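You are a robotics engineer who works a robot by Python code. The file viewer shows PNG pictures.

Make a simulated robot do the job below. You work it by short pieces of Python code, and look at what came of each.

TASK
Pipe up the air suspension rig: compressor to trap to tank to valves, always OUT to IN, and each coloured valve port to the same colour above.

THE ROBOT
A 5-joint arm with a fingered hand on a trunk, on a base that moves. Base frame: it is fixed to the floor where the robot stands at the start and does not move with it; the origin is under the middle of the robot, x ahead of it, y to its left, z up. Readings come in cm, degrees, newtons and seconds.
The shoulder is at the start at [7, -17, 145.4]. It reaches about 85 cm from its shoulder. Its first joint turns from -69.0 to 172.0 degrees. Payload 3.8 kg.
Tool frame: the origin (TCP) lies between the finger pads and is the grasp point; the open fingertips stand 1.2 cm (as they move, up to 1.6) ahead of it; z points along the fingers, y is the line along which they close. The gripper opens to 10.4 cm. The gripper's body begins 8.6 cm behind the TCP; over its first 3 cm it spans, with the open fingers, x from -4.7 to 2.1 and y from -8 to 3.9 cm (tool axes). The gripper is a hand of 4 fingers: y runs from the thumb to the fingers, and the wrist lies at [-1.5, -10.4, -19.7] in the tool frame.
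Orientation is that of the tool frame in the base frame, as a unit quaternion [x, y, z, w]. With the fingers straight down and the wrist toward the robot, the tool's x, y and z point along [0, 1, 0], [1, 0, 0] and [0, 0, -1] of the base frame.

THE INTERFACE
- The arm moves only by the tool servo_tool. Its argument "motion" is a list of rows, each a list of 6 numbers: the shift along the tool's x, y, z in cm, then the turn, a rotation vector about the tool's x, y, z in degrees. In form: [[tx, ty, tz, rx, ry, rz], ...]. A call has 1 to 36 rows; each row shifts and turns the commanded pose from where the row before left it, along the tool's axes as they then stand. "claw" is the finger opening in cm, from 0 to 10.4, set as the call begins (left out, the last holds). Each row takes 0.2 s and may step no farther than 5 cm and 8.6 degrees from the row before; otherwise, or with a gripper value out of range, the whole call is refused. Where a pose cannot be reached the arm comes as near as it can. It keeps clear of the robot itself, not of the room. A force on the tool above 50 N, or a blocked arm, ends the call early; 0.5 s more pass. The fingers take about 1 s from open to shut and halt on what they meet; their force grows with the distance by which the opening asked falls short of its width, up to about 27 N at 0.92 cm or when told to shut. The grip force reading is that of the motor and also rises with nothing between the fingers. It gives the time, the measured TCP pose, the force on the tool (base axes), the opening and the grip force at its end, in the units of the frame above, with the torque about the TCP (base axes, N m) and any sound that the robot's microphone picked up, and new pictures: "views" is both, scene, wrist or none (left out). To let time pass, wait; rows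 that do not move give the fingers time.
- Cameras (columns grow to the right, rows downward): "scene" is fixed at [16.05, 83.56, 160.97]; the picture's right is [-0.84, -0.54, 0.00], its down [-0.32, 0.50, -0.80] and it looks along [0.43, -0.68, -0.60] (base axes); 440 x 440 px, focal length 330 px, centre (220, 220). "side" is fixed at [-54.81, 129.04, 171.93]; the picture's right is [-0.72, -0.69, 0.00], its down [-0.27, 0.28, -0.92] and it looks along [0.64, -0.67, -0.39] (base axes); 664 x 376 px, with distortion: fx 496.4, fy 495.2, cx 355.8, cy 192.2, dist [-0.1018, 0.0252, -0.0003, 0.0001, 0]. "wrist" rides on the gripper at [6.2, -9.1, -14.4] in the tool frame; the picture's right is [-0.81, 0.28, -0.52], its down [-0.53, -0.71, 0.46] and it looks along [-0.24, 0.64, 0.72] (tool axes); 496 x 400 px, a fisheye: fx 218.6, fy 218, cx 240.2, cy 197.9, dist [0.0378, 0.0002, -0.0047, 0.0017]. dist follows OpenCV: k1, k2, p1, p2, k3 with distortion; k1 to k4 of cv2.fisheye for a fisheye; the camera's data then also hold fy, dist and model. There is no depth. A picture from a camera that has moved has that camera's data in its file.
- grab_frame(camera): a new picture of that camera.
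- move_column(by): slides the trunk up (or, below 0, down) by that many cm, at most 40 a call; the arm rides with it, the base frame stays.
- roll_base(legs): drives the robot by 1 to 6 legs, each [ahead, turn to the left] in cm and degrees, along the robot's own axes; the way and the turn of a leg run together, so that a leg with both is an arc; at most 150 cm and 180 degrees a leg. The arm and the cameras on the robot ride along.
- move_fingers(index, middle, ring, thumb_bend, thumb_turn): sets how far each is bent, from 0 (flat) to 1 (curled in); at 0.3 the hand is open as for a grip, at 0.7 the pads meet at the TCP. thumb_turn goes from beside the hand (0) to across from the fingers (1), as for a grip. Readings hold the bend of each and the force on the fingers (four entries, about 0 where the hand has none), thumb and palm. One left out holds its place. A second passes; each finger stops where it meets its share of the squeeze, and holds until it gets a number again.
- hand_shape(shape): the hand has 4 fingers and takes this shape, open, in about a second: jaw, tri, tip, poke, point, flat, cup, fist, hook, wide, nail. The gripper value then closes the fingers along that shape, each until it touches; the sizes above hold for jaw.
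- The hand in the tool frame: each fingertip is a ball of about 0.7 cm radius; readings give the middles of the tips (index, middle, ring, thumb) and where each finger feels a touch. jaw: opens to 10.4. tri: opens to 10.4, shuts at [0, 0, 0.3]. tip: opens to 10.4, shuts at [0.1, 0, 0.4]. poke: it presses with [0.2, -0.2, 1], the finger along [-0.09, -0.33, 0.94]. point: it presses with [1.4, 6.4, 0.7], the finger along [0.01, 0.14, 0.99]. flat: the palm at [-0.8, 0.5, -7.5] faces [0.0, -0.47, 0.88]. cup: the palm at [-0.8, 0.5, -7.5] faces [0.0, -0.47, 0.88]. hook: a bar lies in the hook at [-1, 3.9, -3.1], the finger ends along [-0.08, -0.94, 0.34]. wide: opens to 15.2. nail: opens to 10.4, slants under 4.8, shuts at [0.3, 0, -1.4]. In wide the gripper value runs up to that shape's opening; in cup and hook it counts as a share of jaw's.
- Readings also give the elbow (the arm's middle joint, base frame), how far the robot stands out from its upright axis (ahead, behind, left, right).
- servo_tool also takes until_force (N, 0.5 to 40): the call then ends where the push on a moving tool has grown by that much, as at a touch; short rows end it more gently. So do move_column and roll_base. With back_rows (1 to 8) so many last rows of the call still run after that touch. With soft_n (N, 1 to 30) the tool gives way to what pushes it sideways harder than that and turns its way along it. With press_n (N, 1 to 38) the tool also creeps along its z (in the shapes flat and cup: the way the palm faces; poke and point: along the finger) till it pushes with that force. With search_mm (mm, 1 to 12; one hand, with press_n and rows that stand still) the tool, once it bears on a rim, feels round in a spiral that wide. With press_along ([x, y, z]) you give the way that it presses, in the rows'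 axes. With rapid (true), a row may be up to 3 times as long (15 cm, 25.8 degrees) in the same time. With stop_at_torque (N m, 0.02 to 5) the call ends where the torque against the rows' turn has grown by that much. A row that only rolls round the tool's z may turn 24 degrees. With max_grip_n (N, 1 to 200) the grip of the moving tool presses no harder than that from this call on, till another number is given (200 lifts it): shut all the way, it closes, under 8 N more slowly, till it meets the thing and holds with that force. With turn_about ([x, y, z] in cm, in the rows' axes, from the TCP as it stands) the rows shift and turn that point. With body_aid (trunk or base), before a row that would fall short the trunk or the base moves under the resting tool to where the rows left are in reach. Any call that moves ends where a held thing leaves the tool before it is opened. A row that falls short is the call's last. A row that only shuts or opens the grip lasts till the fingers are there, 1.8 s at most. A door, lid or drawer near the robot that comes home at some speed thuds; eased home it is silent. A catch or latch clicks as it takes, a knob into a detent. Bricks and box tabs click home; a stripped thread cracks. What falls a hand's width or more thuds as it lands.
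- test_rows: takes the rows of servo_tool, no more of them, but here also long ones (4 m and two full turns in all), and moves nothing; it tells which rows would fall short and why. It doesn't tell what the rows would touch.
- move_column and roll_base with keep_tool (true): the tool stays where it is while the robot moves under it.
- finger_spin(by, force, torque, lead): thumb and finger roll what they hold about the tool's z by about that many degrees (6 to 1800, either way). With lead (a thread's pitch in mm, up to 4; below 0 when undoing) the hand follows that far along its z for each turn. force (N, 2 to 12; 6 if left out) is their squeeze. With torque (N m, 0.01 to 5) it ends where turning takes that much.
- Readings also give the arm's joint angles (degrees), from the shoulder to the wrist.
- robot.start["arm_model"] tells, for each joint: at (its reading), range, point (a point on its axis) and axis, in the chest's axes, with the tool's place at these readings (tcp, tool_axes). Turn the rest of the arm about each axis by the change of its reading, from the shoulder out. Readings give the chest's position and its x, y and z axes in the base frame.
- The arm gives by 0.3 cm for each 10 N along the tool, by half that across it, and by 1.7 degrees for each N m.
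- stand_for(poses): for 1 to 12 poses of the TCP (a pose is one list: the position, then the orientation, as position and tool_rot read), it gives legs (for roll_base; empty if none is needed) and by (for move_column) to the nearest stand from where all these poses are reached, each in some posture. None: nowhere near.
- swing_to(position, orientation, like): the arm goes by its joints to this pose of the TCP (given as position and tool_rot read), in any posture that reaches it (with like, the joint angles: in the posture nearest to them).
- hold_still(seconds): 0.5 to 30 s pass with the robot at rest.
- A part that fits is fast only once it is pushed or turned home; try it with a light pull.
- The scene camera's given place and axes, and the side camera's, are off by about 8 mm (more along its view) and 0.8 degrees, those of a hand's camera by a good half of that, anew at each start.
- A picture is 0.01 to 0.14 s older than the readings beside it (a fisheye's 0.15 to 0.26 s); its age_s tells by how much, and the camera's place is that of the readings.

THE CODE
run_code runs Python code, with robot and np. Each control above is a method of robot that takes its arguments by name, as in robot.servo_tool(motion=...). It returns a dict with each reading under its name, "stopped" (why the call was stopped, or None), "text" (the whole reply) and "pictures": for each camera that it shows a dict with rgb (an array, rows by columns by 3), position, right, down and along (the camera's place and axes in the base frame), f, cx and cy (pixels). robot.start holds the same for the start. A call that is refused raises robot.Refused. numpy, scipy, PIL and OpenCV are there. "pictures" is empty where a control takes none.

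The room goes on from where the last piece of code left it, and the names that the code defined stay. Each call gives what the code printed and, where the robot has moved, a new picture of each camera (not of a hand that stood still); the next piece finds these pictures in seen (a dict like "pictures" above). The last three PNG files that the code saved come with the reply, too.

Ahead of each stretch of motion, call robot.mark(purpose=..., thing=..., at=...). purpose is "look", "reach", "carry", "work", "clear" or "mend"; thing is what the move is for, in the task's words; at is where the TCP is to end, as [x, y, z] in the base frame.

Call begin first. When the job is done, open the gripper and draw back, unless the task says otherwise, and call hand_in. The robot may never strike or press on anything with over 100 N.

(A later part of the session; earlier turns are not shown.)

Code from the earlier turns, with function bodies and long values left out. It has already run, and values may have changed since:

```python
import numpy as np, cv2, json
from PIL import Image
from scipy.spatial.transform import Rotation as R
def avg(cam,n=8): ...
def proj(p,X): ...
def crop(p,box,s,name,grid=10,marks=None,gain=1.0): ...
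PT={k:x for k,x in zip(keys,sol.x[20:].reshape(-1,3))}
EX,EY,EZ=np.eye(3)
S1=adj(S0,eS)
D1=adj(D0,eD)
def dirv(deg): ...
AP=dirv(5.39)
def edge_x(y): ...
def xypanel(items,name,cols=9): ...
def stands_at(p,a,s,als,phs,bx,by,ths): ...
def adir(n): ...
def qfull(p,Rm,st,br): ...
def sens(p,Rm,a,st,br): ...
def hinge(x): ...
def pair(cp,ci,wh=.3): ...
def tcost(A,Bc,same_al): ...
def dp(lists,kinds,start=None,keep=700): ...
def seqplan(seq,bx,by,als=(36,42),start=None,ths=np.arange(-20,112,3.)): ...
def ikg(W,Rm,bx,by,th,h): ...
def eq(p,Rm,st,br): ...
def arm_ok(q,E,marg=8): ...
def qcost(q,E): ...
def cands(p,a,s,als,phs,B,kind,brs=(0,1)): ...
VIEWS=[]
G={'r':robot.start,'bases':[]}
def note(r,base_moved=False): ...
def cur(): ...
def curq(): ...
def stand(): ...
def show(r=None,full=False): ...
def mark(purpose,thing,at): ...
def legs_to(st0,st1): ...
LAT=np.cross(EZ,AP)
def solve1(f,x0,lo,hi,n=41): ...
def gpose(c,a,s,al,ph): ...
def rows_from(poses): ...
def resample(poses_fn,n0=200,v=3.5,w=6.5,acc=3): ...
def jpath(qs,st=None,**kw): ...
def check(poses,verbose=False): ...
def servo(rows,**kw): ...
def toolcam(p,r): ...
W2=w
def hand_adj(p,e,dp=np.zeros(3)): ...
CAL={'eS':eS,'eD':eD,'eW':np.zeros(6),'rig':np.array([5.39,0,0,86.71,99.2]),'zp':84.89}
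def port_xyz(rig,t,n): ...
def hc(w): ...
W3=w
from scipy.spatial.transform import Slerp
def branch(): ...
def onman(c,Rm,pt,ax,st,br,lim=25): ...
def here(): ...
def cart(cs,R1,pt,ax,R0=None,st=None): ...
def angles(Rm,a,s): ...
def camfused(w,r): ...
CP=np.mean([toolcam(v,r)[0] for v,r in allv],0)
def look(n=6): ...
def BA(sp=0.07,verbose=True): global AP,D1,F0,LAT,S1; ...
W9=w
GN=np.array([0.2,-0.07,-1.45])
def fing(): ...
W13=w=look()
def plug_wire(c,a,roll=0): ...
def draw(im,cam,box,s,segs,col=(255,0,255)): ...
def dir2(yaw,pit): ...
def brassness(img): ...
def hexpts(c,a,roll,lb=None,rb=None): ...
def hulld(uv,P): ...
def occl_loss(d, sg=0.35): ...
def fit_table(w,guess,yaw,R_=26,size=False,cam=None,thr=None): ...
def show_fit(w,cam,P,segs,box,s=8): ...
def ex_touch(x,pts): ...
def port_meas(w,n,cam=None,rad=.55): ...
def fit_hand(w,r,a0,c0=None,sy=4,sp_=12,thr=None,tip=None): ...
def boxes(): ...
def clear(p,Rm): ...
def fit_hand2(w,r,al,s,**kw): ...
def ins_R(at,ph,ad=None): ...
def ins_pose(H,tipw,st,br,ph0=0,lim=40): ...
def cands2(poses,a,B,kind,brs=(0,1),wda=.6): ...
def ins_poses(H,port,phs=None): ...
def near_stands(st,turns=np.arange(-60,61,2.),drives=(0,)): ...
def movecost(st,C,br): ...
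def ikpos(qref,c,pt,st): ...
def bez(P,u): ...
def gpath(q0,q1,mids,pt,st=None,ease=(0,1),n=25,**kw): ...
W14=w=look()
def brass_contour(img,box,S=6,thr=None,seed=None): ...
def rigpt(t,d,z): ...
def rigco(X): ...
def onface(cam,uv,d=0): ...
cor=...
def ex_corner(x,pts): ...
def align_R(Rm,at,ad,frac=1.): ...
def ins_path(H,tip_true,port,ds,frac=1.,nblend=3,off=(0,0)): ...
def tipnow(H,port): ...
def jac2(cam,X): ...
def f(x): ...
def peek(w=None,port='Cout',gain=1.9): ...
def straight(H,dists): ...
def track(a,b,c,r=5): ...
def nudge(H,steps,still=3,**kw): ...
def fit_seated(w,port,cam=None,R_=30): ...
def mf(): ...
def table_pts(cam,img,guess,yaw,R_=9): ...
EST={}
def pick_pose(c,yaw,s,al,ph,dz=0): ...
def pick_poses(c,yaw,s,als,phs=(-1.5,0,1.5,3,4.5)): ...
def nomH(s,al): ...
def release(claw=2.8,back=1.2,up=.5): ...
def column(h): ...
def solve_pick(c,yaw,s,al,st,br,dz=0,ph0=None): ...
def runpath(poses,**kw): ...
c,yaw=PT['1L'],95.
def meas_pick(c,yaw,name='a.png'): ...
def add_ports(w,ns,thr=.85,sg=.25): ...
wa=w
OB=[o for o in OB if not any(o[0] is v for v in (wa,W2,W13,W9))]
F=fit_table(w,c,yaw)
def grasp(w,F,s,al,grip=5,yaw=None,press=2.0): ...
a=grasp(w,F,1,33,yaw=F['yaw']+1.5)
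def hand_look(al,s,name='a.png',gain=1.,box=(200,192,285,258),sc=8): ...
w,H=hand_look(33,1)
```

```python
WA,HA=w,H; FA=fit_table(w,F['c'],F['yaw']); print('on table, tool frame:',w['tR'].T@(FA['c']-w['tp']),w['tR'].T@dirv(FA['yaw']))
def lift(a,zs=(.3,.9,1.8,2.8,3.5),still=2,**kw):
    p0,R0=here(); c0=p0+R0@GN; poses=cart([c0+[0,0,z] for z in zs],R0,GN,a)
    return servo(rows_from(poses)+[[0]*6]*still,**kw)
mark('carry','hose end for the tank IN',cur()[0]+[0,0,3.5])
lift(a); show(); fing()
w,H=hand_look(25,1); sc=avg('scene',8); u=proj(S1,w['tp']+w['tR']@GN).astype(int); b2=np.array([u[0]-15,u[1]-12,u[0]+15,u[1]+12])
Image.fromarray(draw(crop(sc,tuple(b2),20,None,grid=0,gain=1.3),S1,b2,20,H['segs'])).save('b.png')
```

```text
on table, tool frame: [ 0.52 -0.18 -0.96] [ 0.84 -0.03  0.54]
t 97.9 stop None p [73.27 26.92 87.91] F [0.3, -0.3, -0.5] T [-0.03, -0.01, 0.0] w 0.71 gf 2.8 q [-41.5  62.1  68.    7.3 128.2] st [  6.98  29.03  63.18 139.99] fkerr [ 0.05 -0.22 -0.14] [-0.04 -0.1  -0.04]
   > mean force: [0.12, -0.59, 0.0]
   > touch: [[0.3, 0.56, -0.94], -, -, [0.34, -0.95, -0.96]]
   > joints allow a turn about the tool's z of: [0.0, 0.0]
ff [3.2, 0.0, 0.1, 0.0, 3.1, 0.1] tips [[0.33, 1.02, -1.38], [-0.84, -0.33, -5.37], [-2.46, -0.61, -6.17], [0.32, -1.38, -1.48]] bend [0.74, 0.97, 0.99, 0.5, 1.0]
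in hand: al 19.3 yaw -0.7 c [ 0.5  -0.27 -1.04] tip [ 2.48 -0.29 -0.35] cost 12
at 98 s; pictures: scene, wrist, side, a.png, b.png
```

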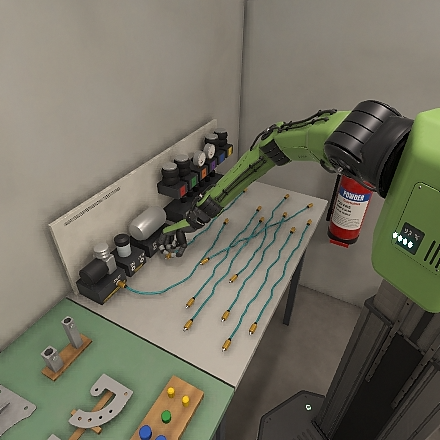

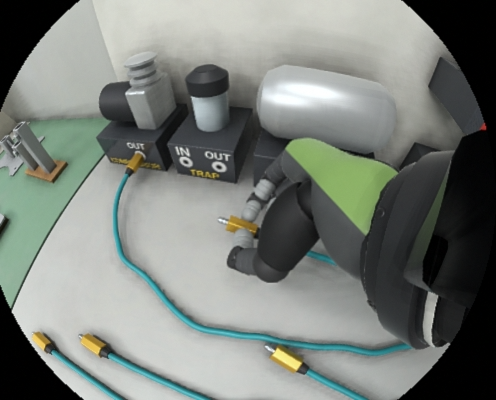

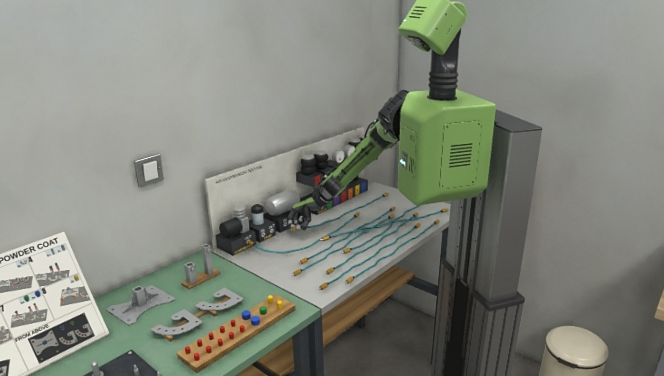

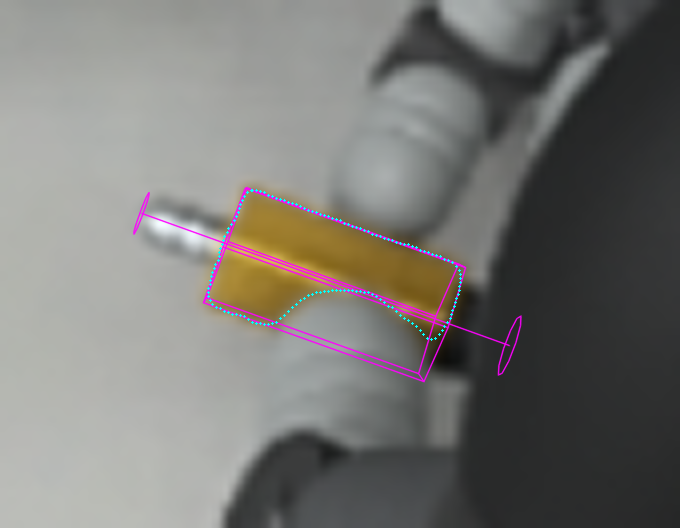

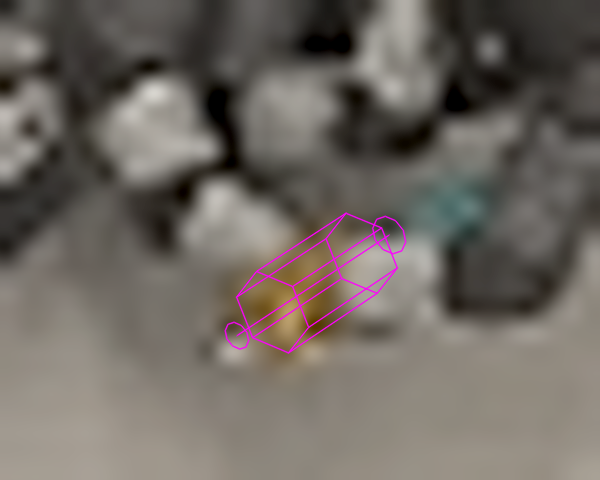

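```python
def best_stands(C,st,n=4,extra=0):
    tc=C[:,7]+movecost(st,C,branch())+extra; k=np.argsort(tc)[:n]; print(np.c_[tc[k],C[k]]); return C[k[0]]
st=stand(); C=cands2(ins_poses(H,'Kin'),AP,near_stands(st,turns=np.arange(-30,31,2.)),'ins',wda=1.5); b=best_stands(C,st,6)
for d in (-1.5,.9):
    o=ins_pose(H,PT['Kin']+d*AP,st,0,3); print(d,round(o[2],1),eq(o[0],o[1],st,0)[1],clear(o[0],o[1]),rigco(o[0]+o[1]@CP))
```

```text
[[  1.58   6.98  29.03  51.18 140.26  19.3    8.     0.     0.35  16.6   35.31  54.27 -78.34 131.8   -0.81]
 [  1.59   6.98  29.03  49.18 140.17  19.3   10.     0.     0.34  18.2   33.94  54.35 -77.72 130.36  -0.76]
 [  1.65   6.98  29.03  53.18 140.41  19.3    6.     0.     0.41  15.06  36.57  53.87 -78.8  133.23  -0.86]
 [  1.68   6.98  29.03  47.18 140.15  19.3   12.     0.     0.37  19.84  32.48  54.07 -76.9  128.9   -0.72]
 [  1.78   6.98  29.03  55.18 140.59  19.3    4.     0.     0.52  13.59  37.74  53.18 -79.11 134.63  -0.91]
 [  1.86   6.98  29.03  45.18 140.21  19.3   14.     0.     0.45  21.55  30.93  53.37 -75.84 127.45  -0.69]]
-1.5 -6.9 [  3.21  41.96  57.97 -87.21 141.71] (3.078125269753993, 1.4658243010904073) [ 31.14  -2.61 100.93]
0.9 -5.2 [  8.36  42.43  50.02 -82.03 138.95] (0.7061378706178522, 1.58179756732126) [ 30.72  -0.21 101.25]
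at 98 s; pictures: none, as the robot has not moved
```

```python
def to_port(H,port,d=-1.5,ph0=0,mids=None,dz=0.,go=True,**kw):
    st=stand(); br=branch(); o=ins_pose(H,PT[port]+d*AP+dz*EZ,st,br,ph0); q1=eq(o[0],o[1],st,br)[1]
    mids=mids or (lambda c0,c1:[c0*.7+c1*.3-1.5*AP+[0,0,.5],c1-2.5*AP+[0,0,.6]])
    poses=gpath(curq(),q1,mids,GN,**kw); poses+= [poses[-1]]*2
    print('roll',round(o[2],1),'q',q1,'tip clear',min(-rigco(p+Rm@H['tip'])[1] for p,Rm in poses).round(2))
    if go: runpath(poses); show(); fing()
    else: check(poses,True)
    return poses
mark('carry','hose end for the tank IN',PT['Kin']-4*AP)
to_port(H,'Kin',ph0=-6)
def port_view(w,H,port,gain=1.5,name='a.png'):
    wb=dict(w); wb['rgb']=np.clip(w['rgb']*gain,0,255).astype(np.uint8); cam=hc(w)
    u=(proj(cam,PT[port])+proj(cam,w['tp']+w['tR']@H['c']))/2; box=(int(u[0])-38,int(u[1])-28,int(u[0])+38,int(u[1])+28)
    t=np.radians(np.arange(0,361,20)); ring=[[PT[port]+r*(np.cos(x)*LAT+np.sin(x)*EZ) for x in t] for r in(.27,.85)]
    A=crop(wb,box,8,None,grid=10); B_=show_fit(wb,cam,H['P'],H['segs']+ring,box,8); Image.fromarray(np.hstack([A,B_])).save(name)
    print('box',box,'tip rel port',rigco(w['tp']+w['tR']@H['tip'])-rigco(PT[port]),'axis yaw/pitch',np.degrees(np.arcsin([(w['tR']@H['a'])@LAT,(w['tR']@H['a'])[2]])),'port meas',port_meas(w,port)[1:3])
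def fixed_view(H,w,port,name='b.png'):
    ims=[]
    for nm,cam in (('scene',S1),('side',D1)):
        im=avg(nm,6); u=proj(cam,PT[port]-2.5*AP).astype(int); b2=np.array([u[0]-16,u[1]-11,u[0]+16,u[1]+11]); ims.append(draw(crop(im,tuple(b2),18,None,grid=0,gain=1.4,marks=proj(cam,PT[port])),cam,b2,18,H['segs']))
    Image.fromarray(np.hstack(ims)).save(name)
w,H=hand_look(18,1); port_view(w,H,'Kin'); fixed_view(H,w,'Kin')
```

```text
roll -6.9 q [  3.21  41.96  57.97 -87.21 141.71] tip clear 1.49
rows 19 clear [2.09 1.48] every row is in reach
t 101.8 stop None p [77.3  24.64 86.45] F [-0.3, -1.3, 0.3] T [0.0, -0.01, 0.03] w 0.71 gf 2.9 q [  3.6  41.9  57.4 -87.1 141.5] st [  6.98  29.04  63.18 139.99] fkerr [-0.05 -0.11  0.02] [ 0.15 -0.04 -0.03]
   > mean force: [0.15, -0.31, -0.6]
   > touch: [[-0.03, 0.53, -0.92], -, -, [0.49, -0.94, -1.11]]
   > joints allow a turn about the tool's z of: [0.0, 0.0]
ff [3.9, 0.0, 0.1, 0.0, 3.4, 0.0] tips [[0.33, 1.02, -1.38], [-0.84, -0.33, -5.37], [-2.46, -0.61, -6.17], [0.11, -1.42, -1.51]] bend [0.74, 0.97, 0.99, 0.5, 1.0]
in hand: al 16.3 yaw 0.4 c [ 0.44 -0.26 -1.05] tip [ 2.45 -0.24 -0.47] cost 16
box (183, 191, 259, 247) tip rel port [-0.11 -1.49  0.03] axis yaw/pitch [-0.86  2.94] port meas (0.24104246497154236, (np.float64(0.39999999999999325), np.float64(-0.37499999999999334)))
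at 102 s; pictures: scene, wrist, side, a.png, b.png
```

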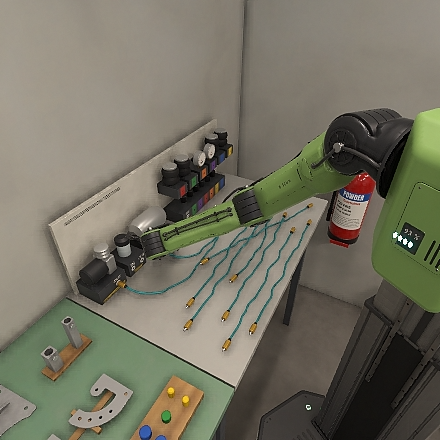

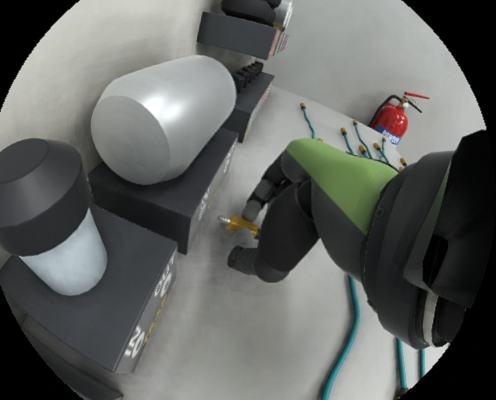

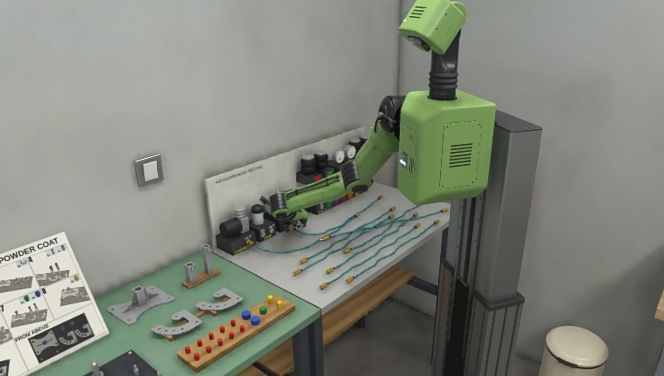

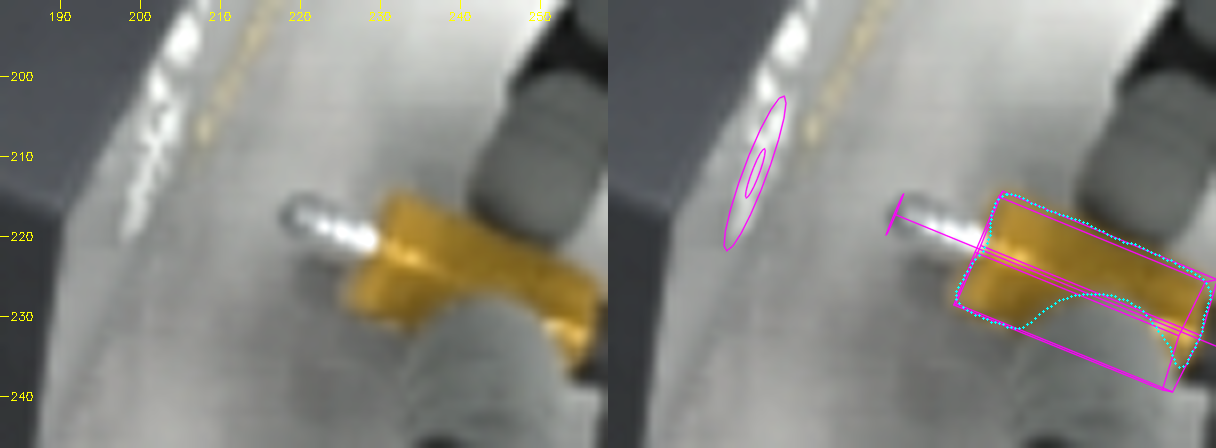

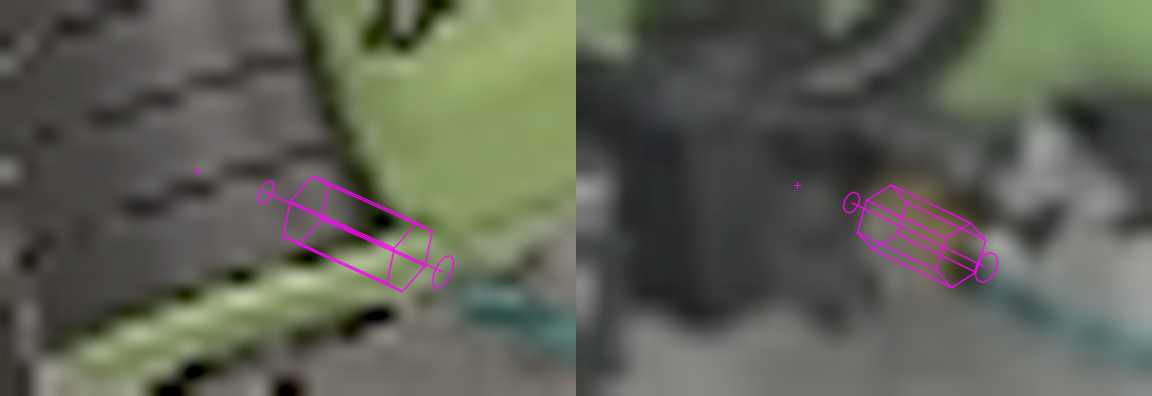

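```python
import re
def touches(r):
    for l in r['text'].split('\n'):
        if l.startswith('touch:'):
            t=json.loads(re.sub(r'-(?=[,\]])','null',l[6:])); return t
    return [None]*4
def fit_hand2(w,r,al,s,**kw):
    tips=np.array(r['fingertips']); d=tips[0]-tips[3]; a0=np.array([s*np.cos(np.radians(al)),0,np.sin(np.radians(al))]); yw=-(d@a0)/d[1]
    yw=.3*yw+.7*(-.03*s); a0=a0+yw*EY; mid=(tips[0]+tips[3])/2+[-.03,.01,.43]; t=touches(r)
    if t[0] is not None and t[3] is not None: mid=.5*mid+.25*(np.array(t[0])+np.array(t[3]))
    return fit_hand(w,r,a0,c0=mid,sy=2.5,**kw)
rA=[r for vv,r in VIEWS if vv is WA][0]; Ht=fit_hand2(WA,rA,30,1); print('check on table',Ht['c'],Ht['al'],Ht['yaw'])
H=fit_hand2(w,G['r'],16,1); print(H['al'],H['yaw'],H['c'],H['tip'])
def stage1(w,H,port,corr=(0,0),frac=.8,uf=2.0,dend=.62):
    tt=w['tp']+w['tR']@H['tip']; d0=rigco(tt)[1]; print('tip rel',rigco(tt)-rigco(PT[port]))
    ds=list(np.linspace(d0,-.45,4)[1:])+[-.28]+list(np.arange(-.14,dend,.12))
    poses=ins_path(H,tt,port,ds,frac=frac,off=corr); rows=rows_from(poses)
    servo(rows+[[0]*6]*2,until_force=uf,back_rows=2); show(); fing(); print('tip now',tipnow(H,port),'sh',G['sh'],'F lat/in/up',mf())
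mark('work','hose end into the tank IN',PT['Kin']-1.5*AP)
stage1(w,H,'Kin')
H0=H; w,H=hand_look(16,1); port_view(w,H,'Kin'); fixed_view(H,w,'Kin')
```

```text
check on table [ 0.51 -0.17 -0.92] 29.94207323624131 -2.258736374380355
15.219880121445795 0.09505431920106558 [ 0.39 -0.18 -0.94] [ 2.41 -0.17 -0.39]
tip rel [-0.19 -1.5  -0.05]
t 104.8 stop None p [78.75 24.96 86.7 ] F [0.4, -1.0, 0.0] T [0.02, 0.02, 0.02] w 0.71 gf 3.2 q [  9.1  42.1  50.  -85.1 136. ] st [  6.98  29.04  63.18 139.99] fkerr [-0.01  0.    0.14] [0.16 0.04 0.08]
   > mean force: [0.28, -0.87, -0.34]
   > touch: [[-0.01, 0.53, -0.86], -, -, [0.29, -0.77, -0.99]]
   > joints allow a turn about the tool's z of: [0.0, 0.0]
   > a touch in row 9; it went on from row 12
ff [3.6, 0.0, 0.0, 0.0, 2.3, 0.1] tips [[0.33, 1.02, -1.38], [-0.84, -0.33, -5.37], [-2.46, -0.61, -6.17], [0.31, -1.37, -1.55]] bend [0.74, 0.97, 0.99, 0.5, 1.0]
tip now [-0.04 -0.04  0.06] sh [-0.05  0.    0.04] F lat/in/up [-0.89  0.2  -0.34]
in hand: al 12.6 yaw 2.4 c [ 0.27 -0.13 -0.92] tip [ 2.32 -0.04 -0.46] cost 15
box (192, 194, 268, 250) tip rel port [-0.16 -0.07  0.11] axis yaw/pitch [-2.29  3.62] port meas (0.45274728536605835, (np.float64(-0.05000000000000515), np.float64(5.329070518200751e-15)))
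at 105 s; pictures: scene, wrist, side, a.png, b.png
```

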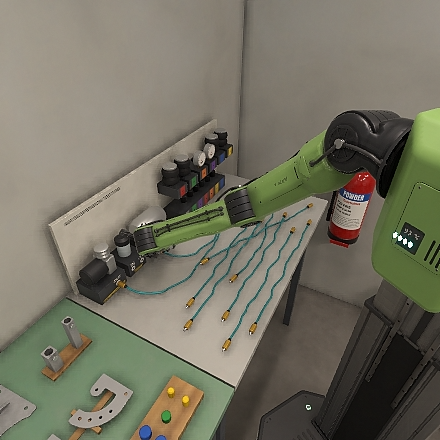

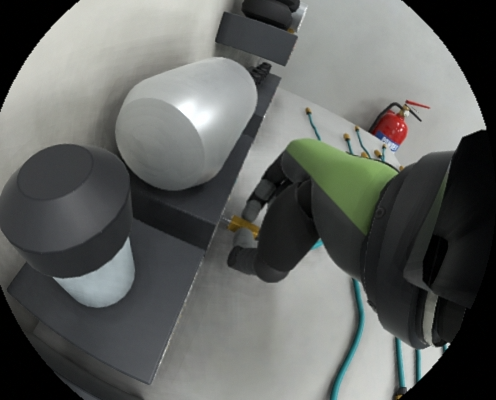

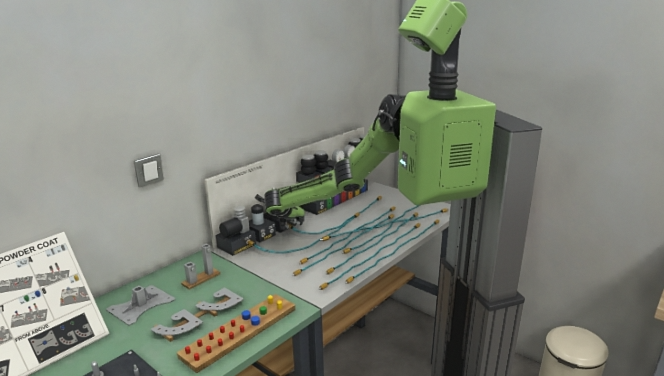

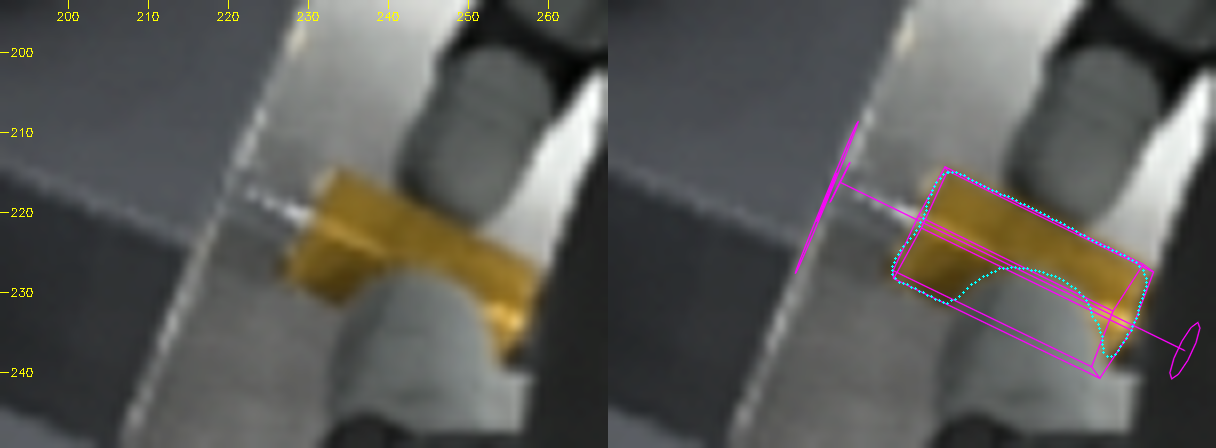

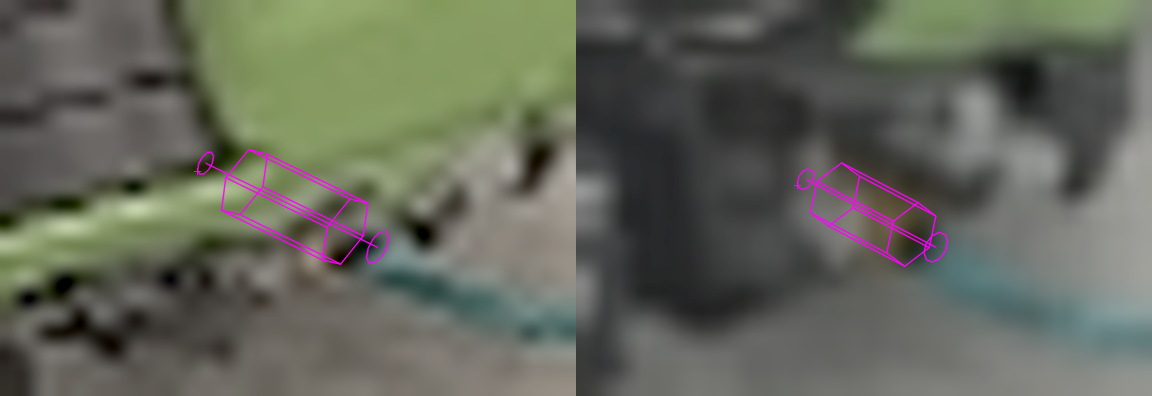

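```python
nudge(H,[(-.015*i,.1*i,.008*i) for i in range(1,8)],until_force=3); show(); fing(); print(tipnow(H,'Kin'),mf())
H1=H; w,H=hand_look(13,1); port_view(w,H,'Kin')
```

```text
t 107.5 stop None p [79.22 25.01 86.63] F [0.3, 0.4, -0.9] T [0.01, -0.02, 0.01] w 0.71 gf 2.9 q [ 10.2  42.3  48.3 -83.9 135.3] st [  6.98  29.04  63.18 139.99] fkerr [-0.09  0.03 -0.  ] [-0.12  0.03 -0.02]
   > mean force: [0.17, 0.07, -0.4]
   > touch: [[0.16, 0.56, -0.82], -, -, [0.49, -0.85, -0.97]]
   > joints allow a turn about the tool's z of: [0.0, 0.0]
   > a touch in row 8; it went on from row 9
ff [4.2, 0.1, 0.0, 0.0, 4.0, 0.0] tips [[0.33, 1.02, -1.38], [-0.77, -0.31, -5.36], [-2.46, -0.61, -6.17], [0.31, -1.37, -1.55]] bend [0.74, 0.98, 0.99, 0.5, 1.0]
[-0.19  0.36  0.12] [ 0.05  0.18 -0.4 ]
in hand: al 8.9 yaw -1.1 c [-0.12 -0.18 -1.  ] tip [ 1.96 -0.22 -0.67] cost 22
box (197, 197, 273, 253) tip rel port [-0.06 -0.    0.18] axis yaw/pitch [1.73 6.87] port meas (0.1508508026599884, (np.float64(0.2749999999999937), np.float64(-0.44999999999999307)))
at 108 s; pictures: scene, wrist, side, a.png
```

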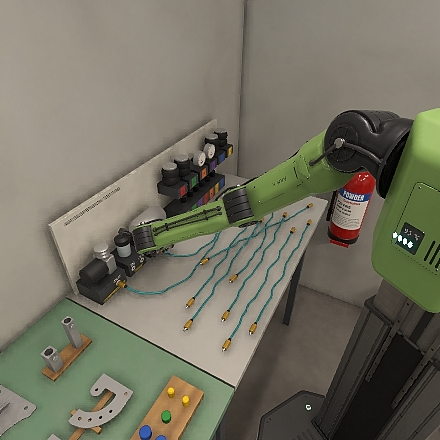

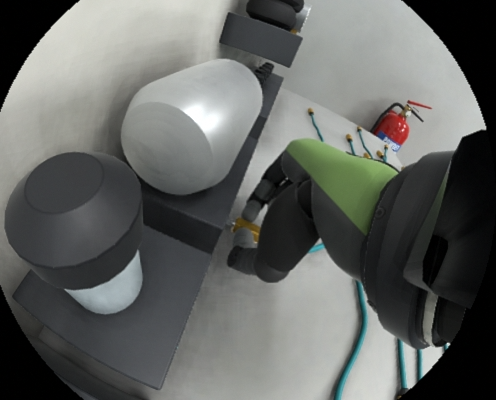

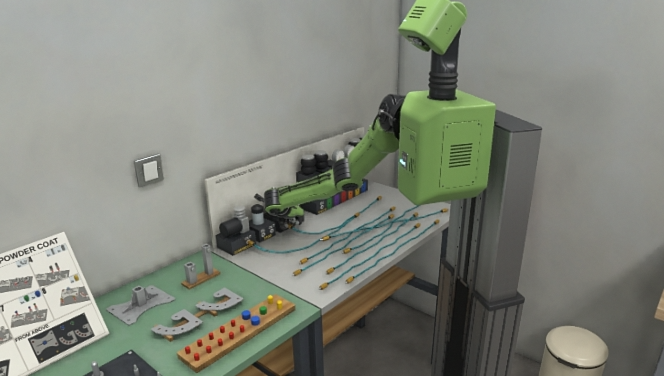

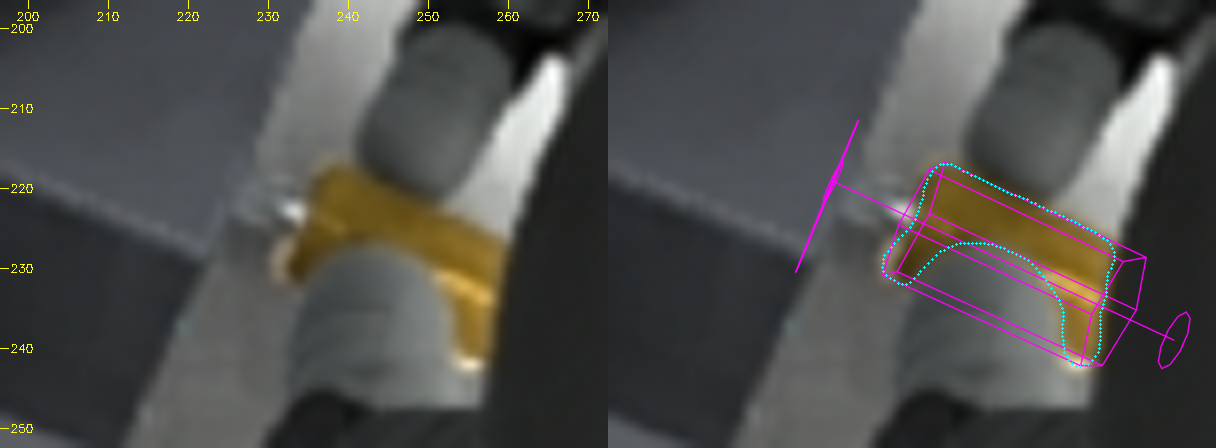

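```python
mark('mend','hose end into the tank IN',cur()[0]-.5*AP)
nudge(H,[(0,-.25,0),(0,-.5,0)],still=5,claw=0,max_grip_n=15); show(); fing()
w,H=hand_look(6,1); port_view(w,H,'Kin'); fixed_view(H,w,'Kin')
```

```text
t 109.0 stop None p [78.87 24.86 86.55] F [0.6, -0.1, -0.5] T [-0.08, -0.02, 0.0] w 0.66 gf 6.7 q [  8.9  42.2  50.2 -85.1 136.1] st [  6.98  29.04  63.18 139.99] fkerr [ 0.07 -0.01 -0.07] [0.12 0.07 0.02]
   > mean force: [-0.01, 0.07, -0.37]
   > touch: [[-0.02, 0.31, -0.82], -, -, [0.18, -0.95, -0.93]]
   > joints allow a turn about the tool's z of: [0.0, 0.0]
ff [7.1, 0.0, 0.1, 0.1, 6.6, 0.1] tips [[0.35, 0.95, -1.34], [-0.76, -0.24, -5.76], [-2.51, -0.38, -6.59], [0.31, -1.37, -1.55]] bend [0.74, 1.0, 1.0, 0.5, 1.0]
in hand: al 5.5 yaw -1.5 c [-0.01 -0.22 -0.99] tip [ 2.08 -0.28 -0.79] cost 22
box (194, 196, 270, 252) tip rel port [ 0.03 -0.38  0.29] axis yaw/pitch [ 2.55 10.34] port meas (0.38790032267570496, (np.float64(-0.4000000000000039), np.float64(0.3500000000000041)))
at 109 s; pictures: scene, wrist, side, a.png, b.png
```

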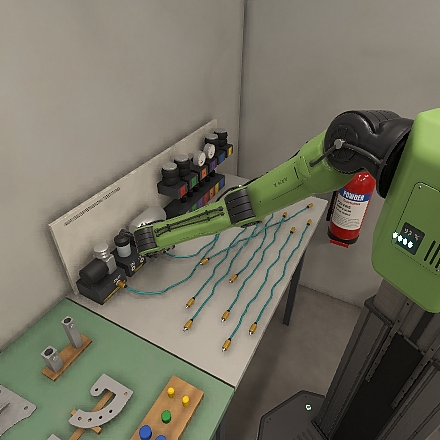

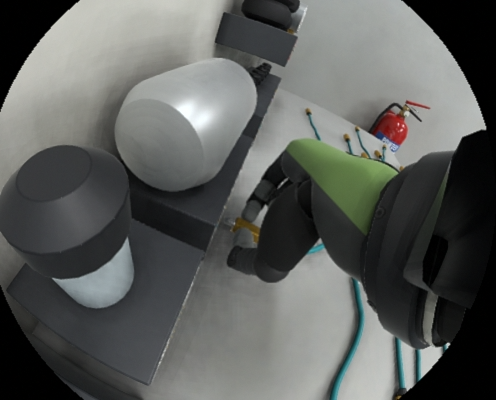

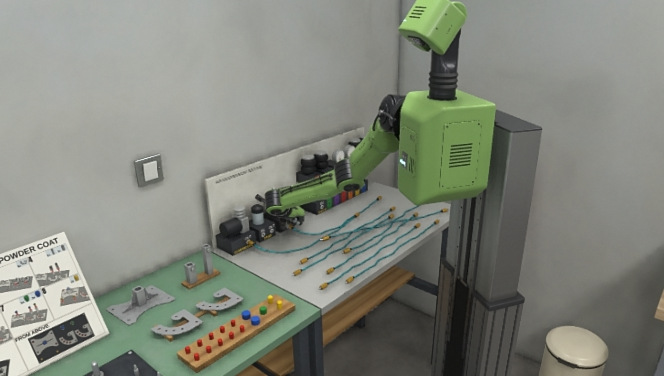

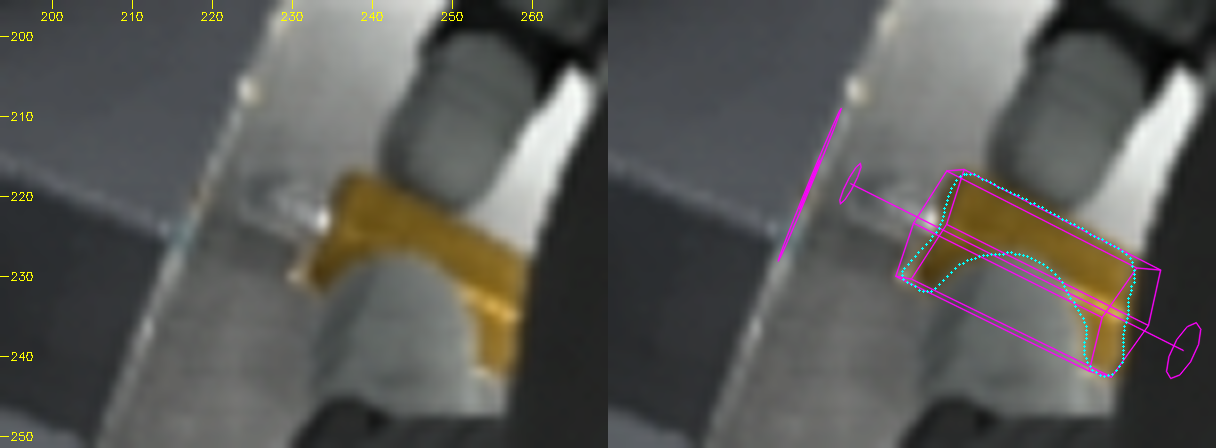

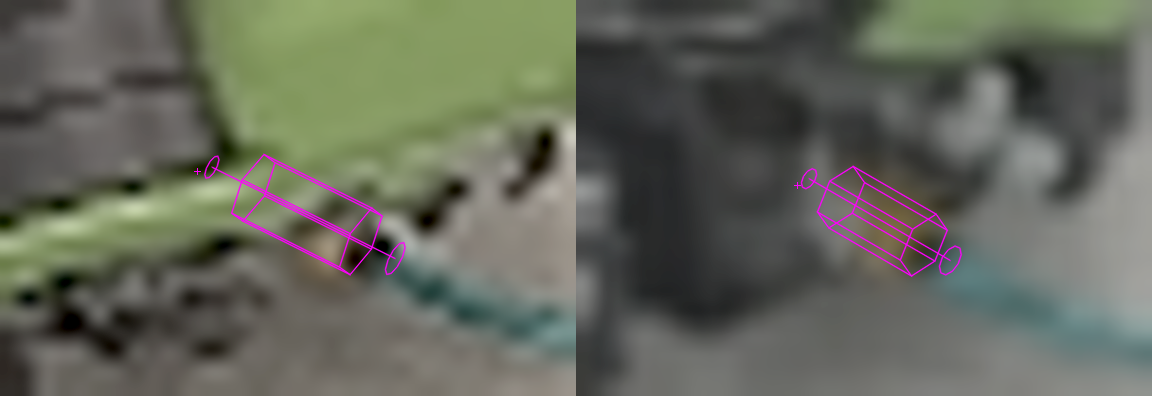

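```python
def stage1(w,H,port,corr=(0,0),frac=.8,uf=3.0,dend=.62):
    tt=w['tp']+w['tR']@H['tip']; d0=rigco(tt)[1]-rigco(PT[port])[1]; print('tip rel',rigco(tt)-rigco(PT[port]))
    ds=list(np.linspace(d0,-.45,4)[1:])+[-.28]+list(np.arange(-.14,dend,.12))
    poses=ins_path(H,tt,port,ds,frac=frac,off=corr); rows=rows_from(poses); print('clear',np.array([clear(*x) for x in poses]).min(0),eq(*poses[-1],stand(),branch())[1])
    servo(rows+[[0]*6]*2,until_force=uf,back_rows=2); show(); fing(); print('tip now',tipnow(H,port),'sh',G['sh'],'F lat/in/up',mf())
mark('mend','hose end into the tank IN',PT['Kin']-1.5*AP)
stage1(w,H,'Kin',frac=.7)
H0=H; w,H=hand_look(6,1); port_view(w,H,'Kin'); fixed_view(H,w,'Kin')
```

```text
tip rel [ 0.03 -0.38  0.29]
clear [0.48 1.51] [ 19.82  42.14  34.86 -82.35 126.98]
t 112.5 stop None p [79.21 24.78 86.56] F [-2.1, -2.0, 0.7] T [0.06, -0.06, -0.01] w 0.58 gf 14.0 q [ 19.1  41.9  36.1 -83.5 127.4] st [  6.98  29.04  63.18 139.87] fkerr [-0.01 -0.26  0.22] [-0.03 -0.05  0.12]
   > mean force: [-2.65, -1.85, 0.62]
   > touch: [[0.27, 0.55, -0.86], -, -, [0.21, -0.78, -0.9]]
   > joints allow a turn about the tool's z of: [10.0, -50.0]
   > a touch in row 11; it went on from row 12
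ff [13.2, 0.1, 0.0, 0.0, 10.7, 0.0] tips [[0.48, 0.96, -1.27], [-0.81, -0.19, -5.92], [-2.48, -0.4, -6.61], [0.39, -1.31, -1.46]] bend [0.75, 1.0, 1.0, 0.5, 1.0]
tip now [-0.06  0.14 -0.08] sh [-0.02 -0.03  0.01] F lat/in/up [-1.61 -2.8   0.62]
in hand: al 1.3 yaw -0.8 c [-0.19 -0.1  -0.95] tip [ 1.91 -0.13 -0.9 ] cost 20
box (198, 196, 274, 252) tip rel port [-0.18 -0.    0.08] axis yaw/pitch [0.38 7.14] port meas (0.14698083698749542, (np.float64(0.22499999999999387), np.float64(-0.3499999999999934)))
at 112 s; pictures: scene, wrist, side, a.png, b.png
```

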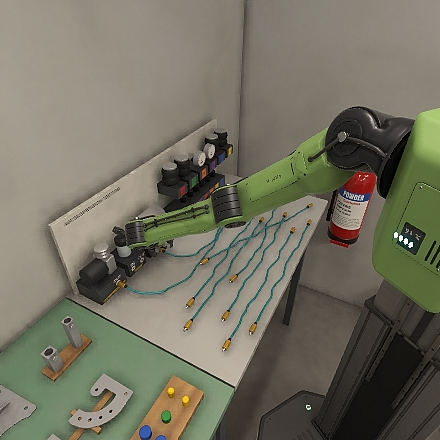

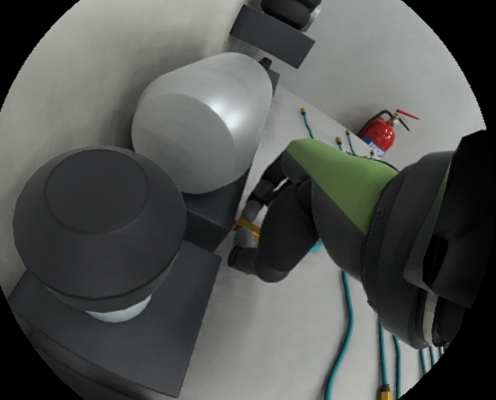

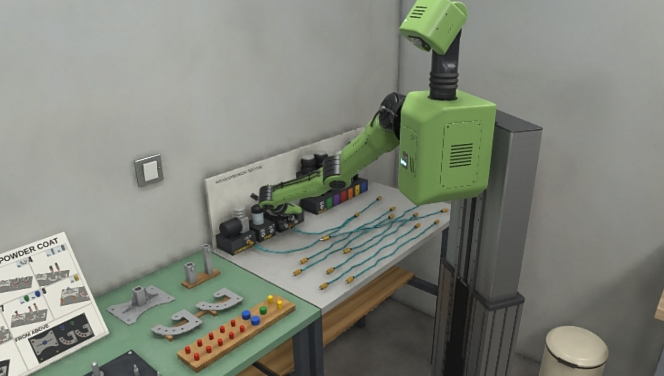

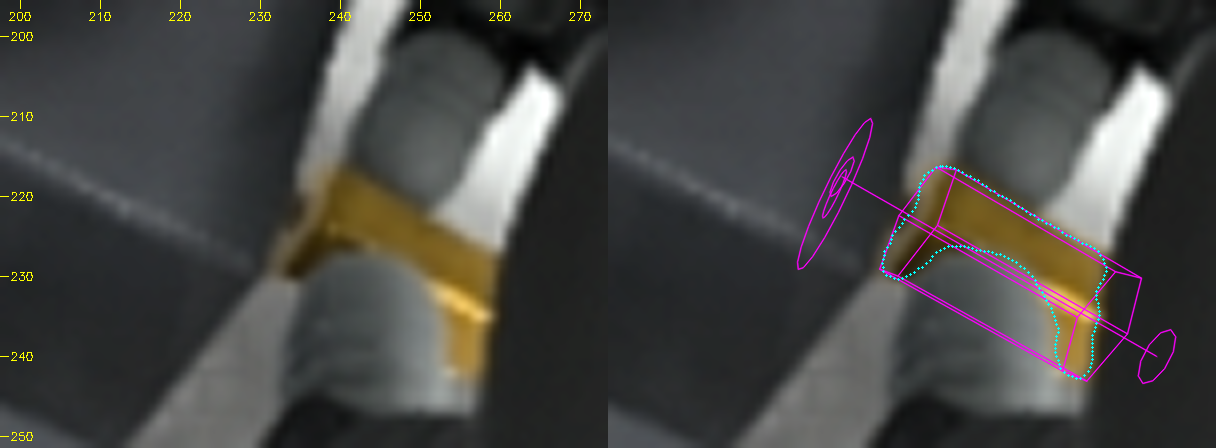

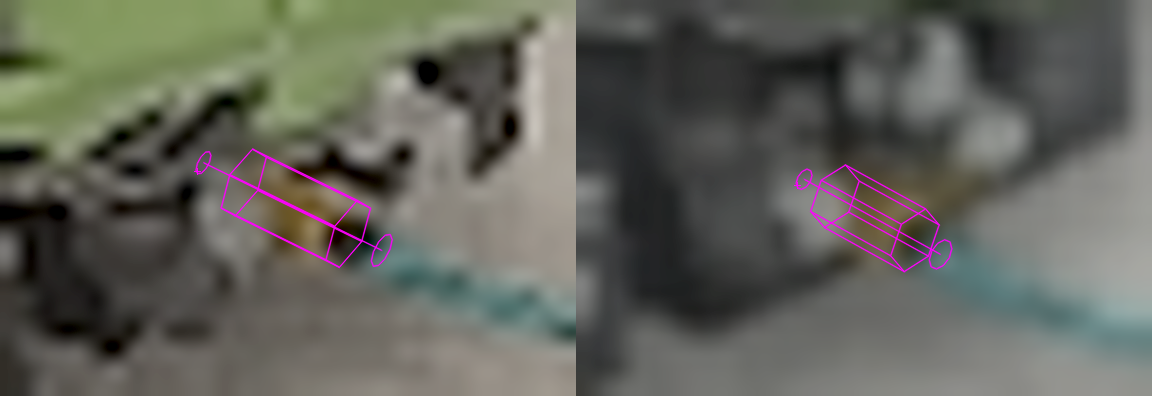

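```python
sA=avg('scene',10); uc=tuple(np.round(proj(S1,PT['Kin']-3.7*AP)).astype(int))
nudge(H,[(-.08,.02,.03),(-.15,.08,.06),(-.17,.18,.07),(-.17,.28,.08),(-.17,.38,.09)],until_force=3.5); show(); fing(); print(tipnow(H,'Kin'),mf())
sB=avg('scene',10); print('collar',track(sA,sB,uc,2))
H1=H; w,H=hand_look(3,1); port_view(w,H,'Kin'); fixed_view(H,w,'Kin')
```

```text
t 115.1 stop None p [79.4  24.86 86.62] F [-1.3, 0.9, 1.2] T [-0.03, -0.03, 0.07] w 0.63 gf 7.1 q [ 19.3  42.1  35.6 -82.9 127.1] st [  6.98  29.04  63.18 139.98] fkerr [-0.07 -0.04  0.1 ] [-0.02  0.07  0.03]
   > mean force: [-1.61, 0.43, 1.32]
   > touch: [[0.13, 0.34, -0.83], -, -, [0.01, -0.92, -0.89]]
   > joints allow a turn about the tool's z of: [10.0, 0.0]
   > a touch in row 5; it went on from row 6
ff [10.1, 0.0, 0.0, 0.1, 9.9, 0.0] tips [[0.34, 0.83, -1.29], [-0.81, -0.19, -5.92], [-2.48, -0.4, -6.61], [0.13, -1.41, -1.5]] bend [0.75, 1.0, 1.0, 0.5, 1.0]
[-0.24  0.17  0.15] [ 0.57 -1.57  1.32]
collar [-0.53 -0.06]
in hand: al -0.1 yaw -2.5 c [-0.2  -0.19 -0.98] tip [ 1.89 -0.28 -0.99] cost 23
box (199, 198, 275, 254) tip rel port [-0.08  0.17  0.24] axis yaw/pitch [2.34 8.41] port meas (0.12698622047901154, (np.float64(0.19999999999999396), np.float64(-0.4999999999999929)))
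at 115 s; pictures: scene, wrist, side, a.png, b.png
```

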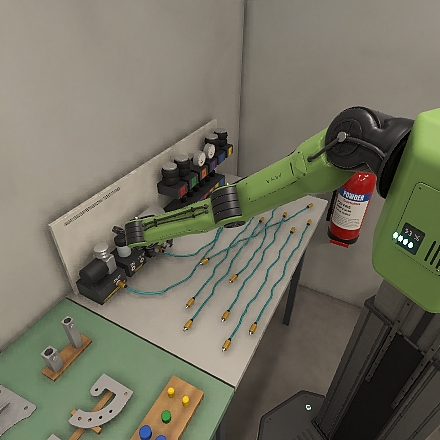

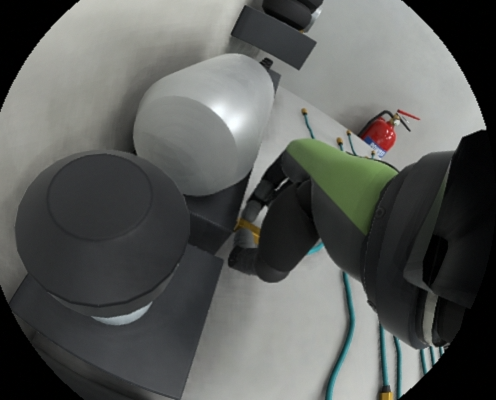

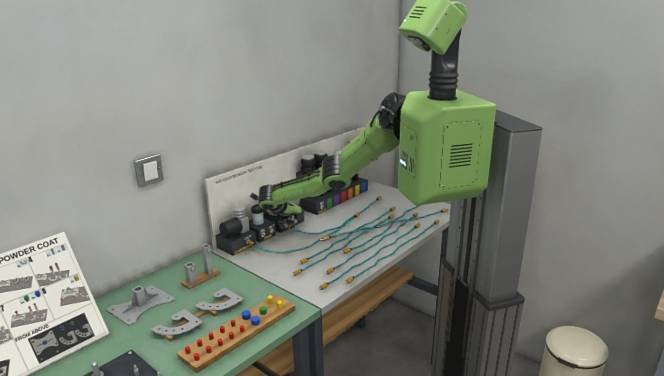

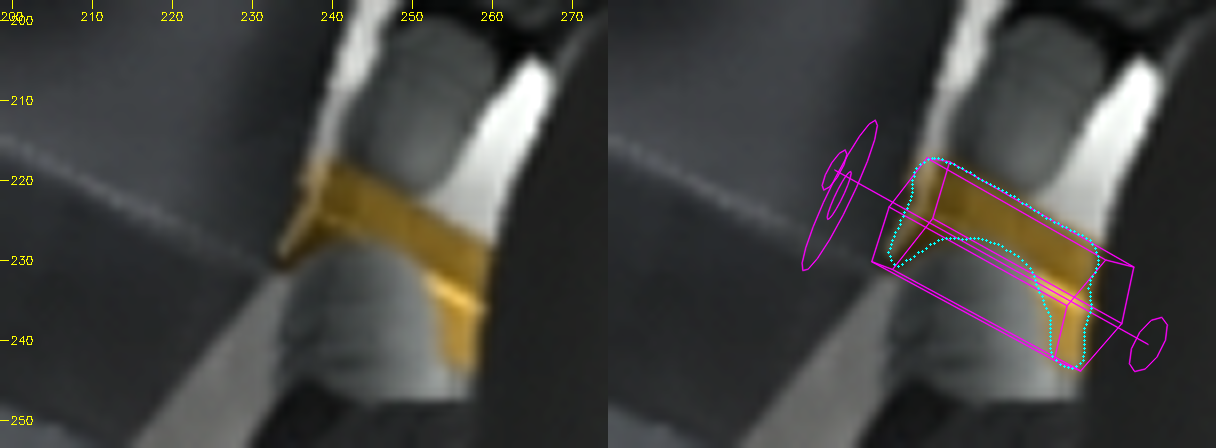

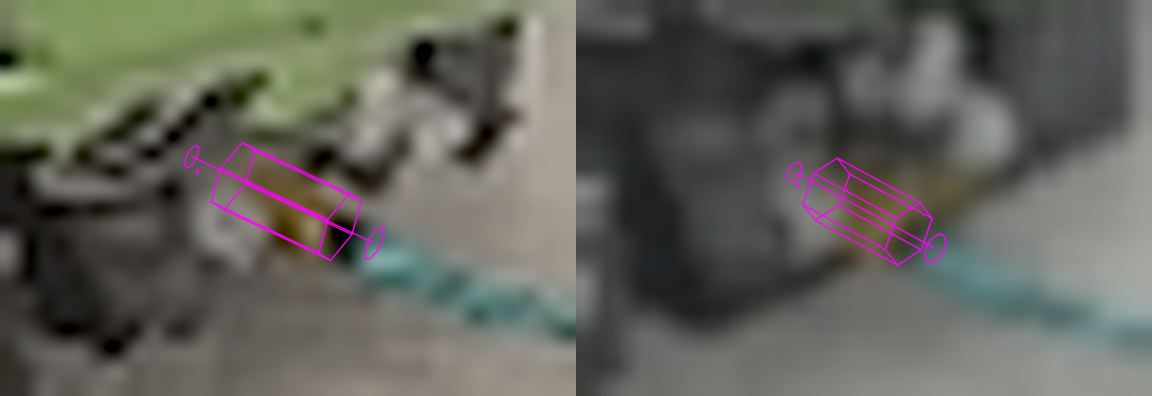

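```python
nudge(H,[(0,.1*i,min(.03*i,.12)) for i in range(1,8)],until_force=4.5); show(); fing(); print(tipnow(H,'Kin'),mf())
sC=avg('scene',10); print('collar',track(sB,sC,(uc[0]-1,uc[1]),2))
w=peek(port='Kin')
```

```text
t 117.5 stop None p [79.5  24.91 86.4 ] F [-1.2, 1.8, 1.0] T [-0.04, -0.01, 0.04] w 0.65 gf 9.3 q [ 19.5  42.1  35.4 -82.8 126.9] st [  6.98  29.04  63.18 139.98] fkerr [-0.01 -0.06 -0.14] [ 0.01 -0.03 -0.16]
   > mean force: [-0.67, 0.76, 0.94]
   > touch: [[0.13, 0.4, -0.88], -, -, [0.21, -0.83, -0.87]]
   > joints allow a turn about the tool's z of: [0.0, -40.0]
   > a touch in row 5; it went on from row 8
ff [10.4, 0.0, 0.0, 0.0, 11.7, 0.0] tips [[0.34, 0.83, -1.29], [-0.81, -0.19, -5.92], [-2.48, -0.4, -6.61], [0.27, -1.38, -1.45]] bend [0.75, 1.0, 1.0, 0.5, 1.0]
[-0.03  0.22  0.11] [ 0.82 -0.6   0.94]
collar [-0.35  0.08]
at 117 s; pictures: scene, wrist, side, a.png
```

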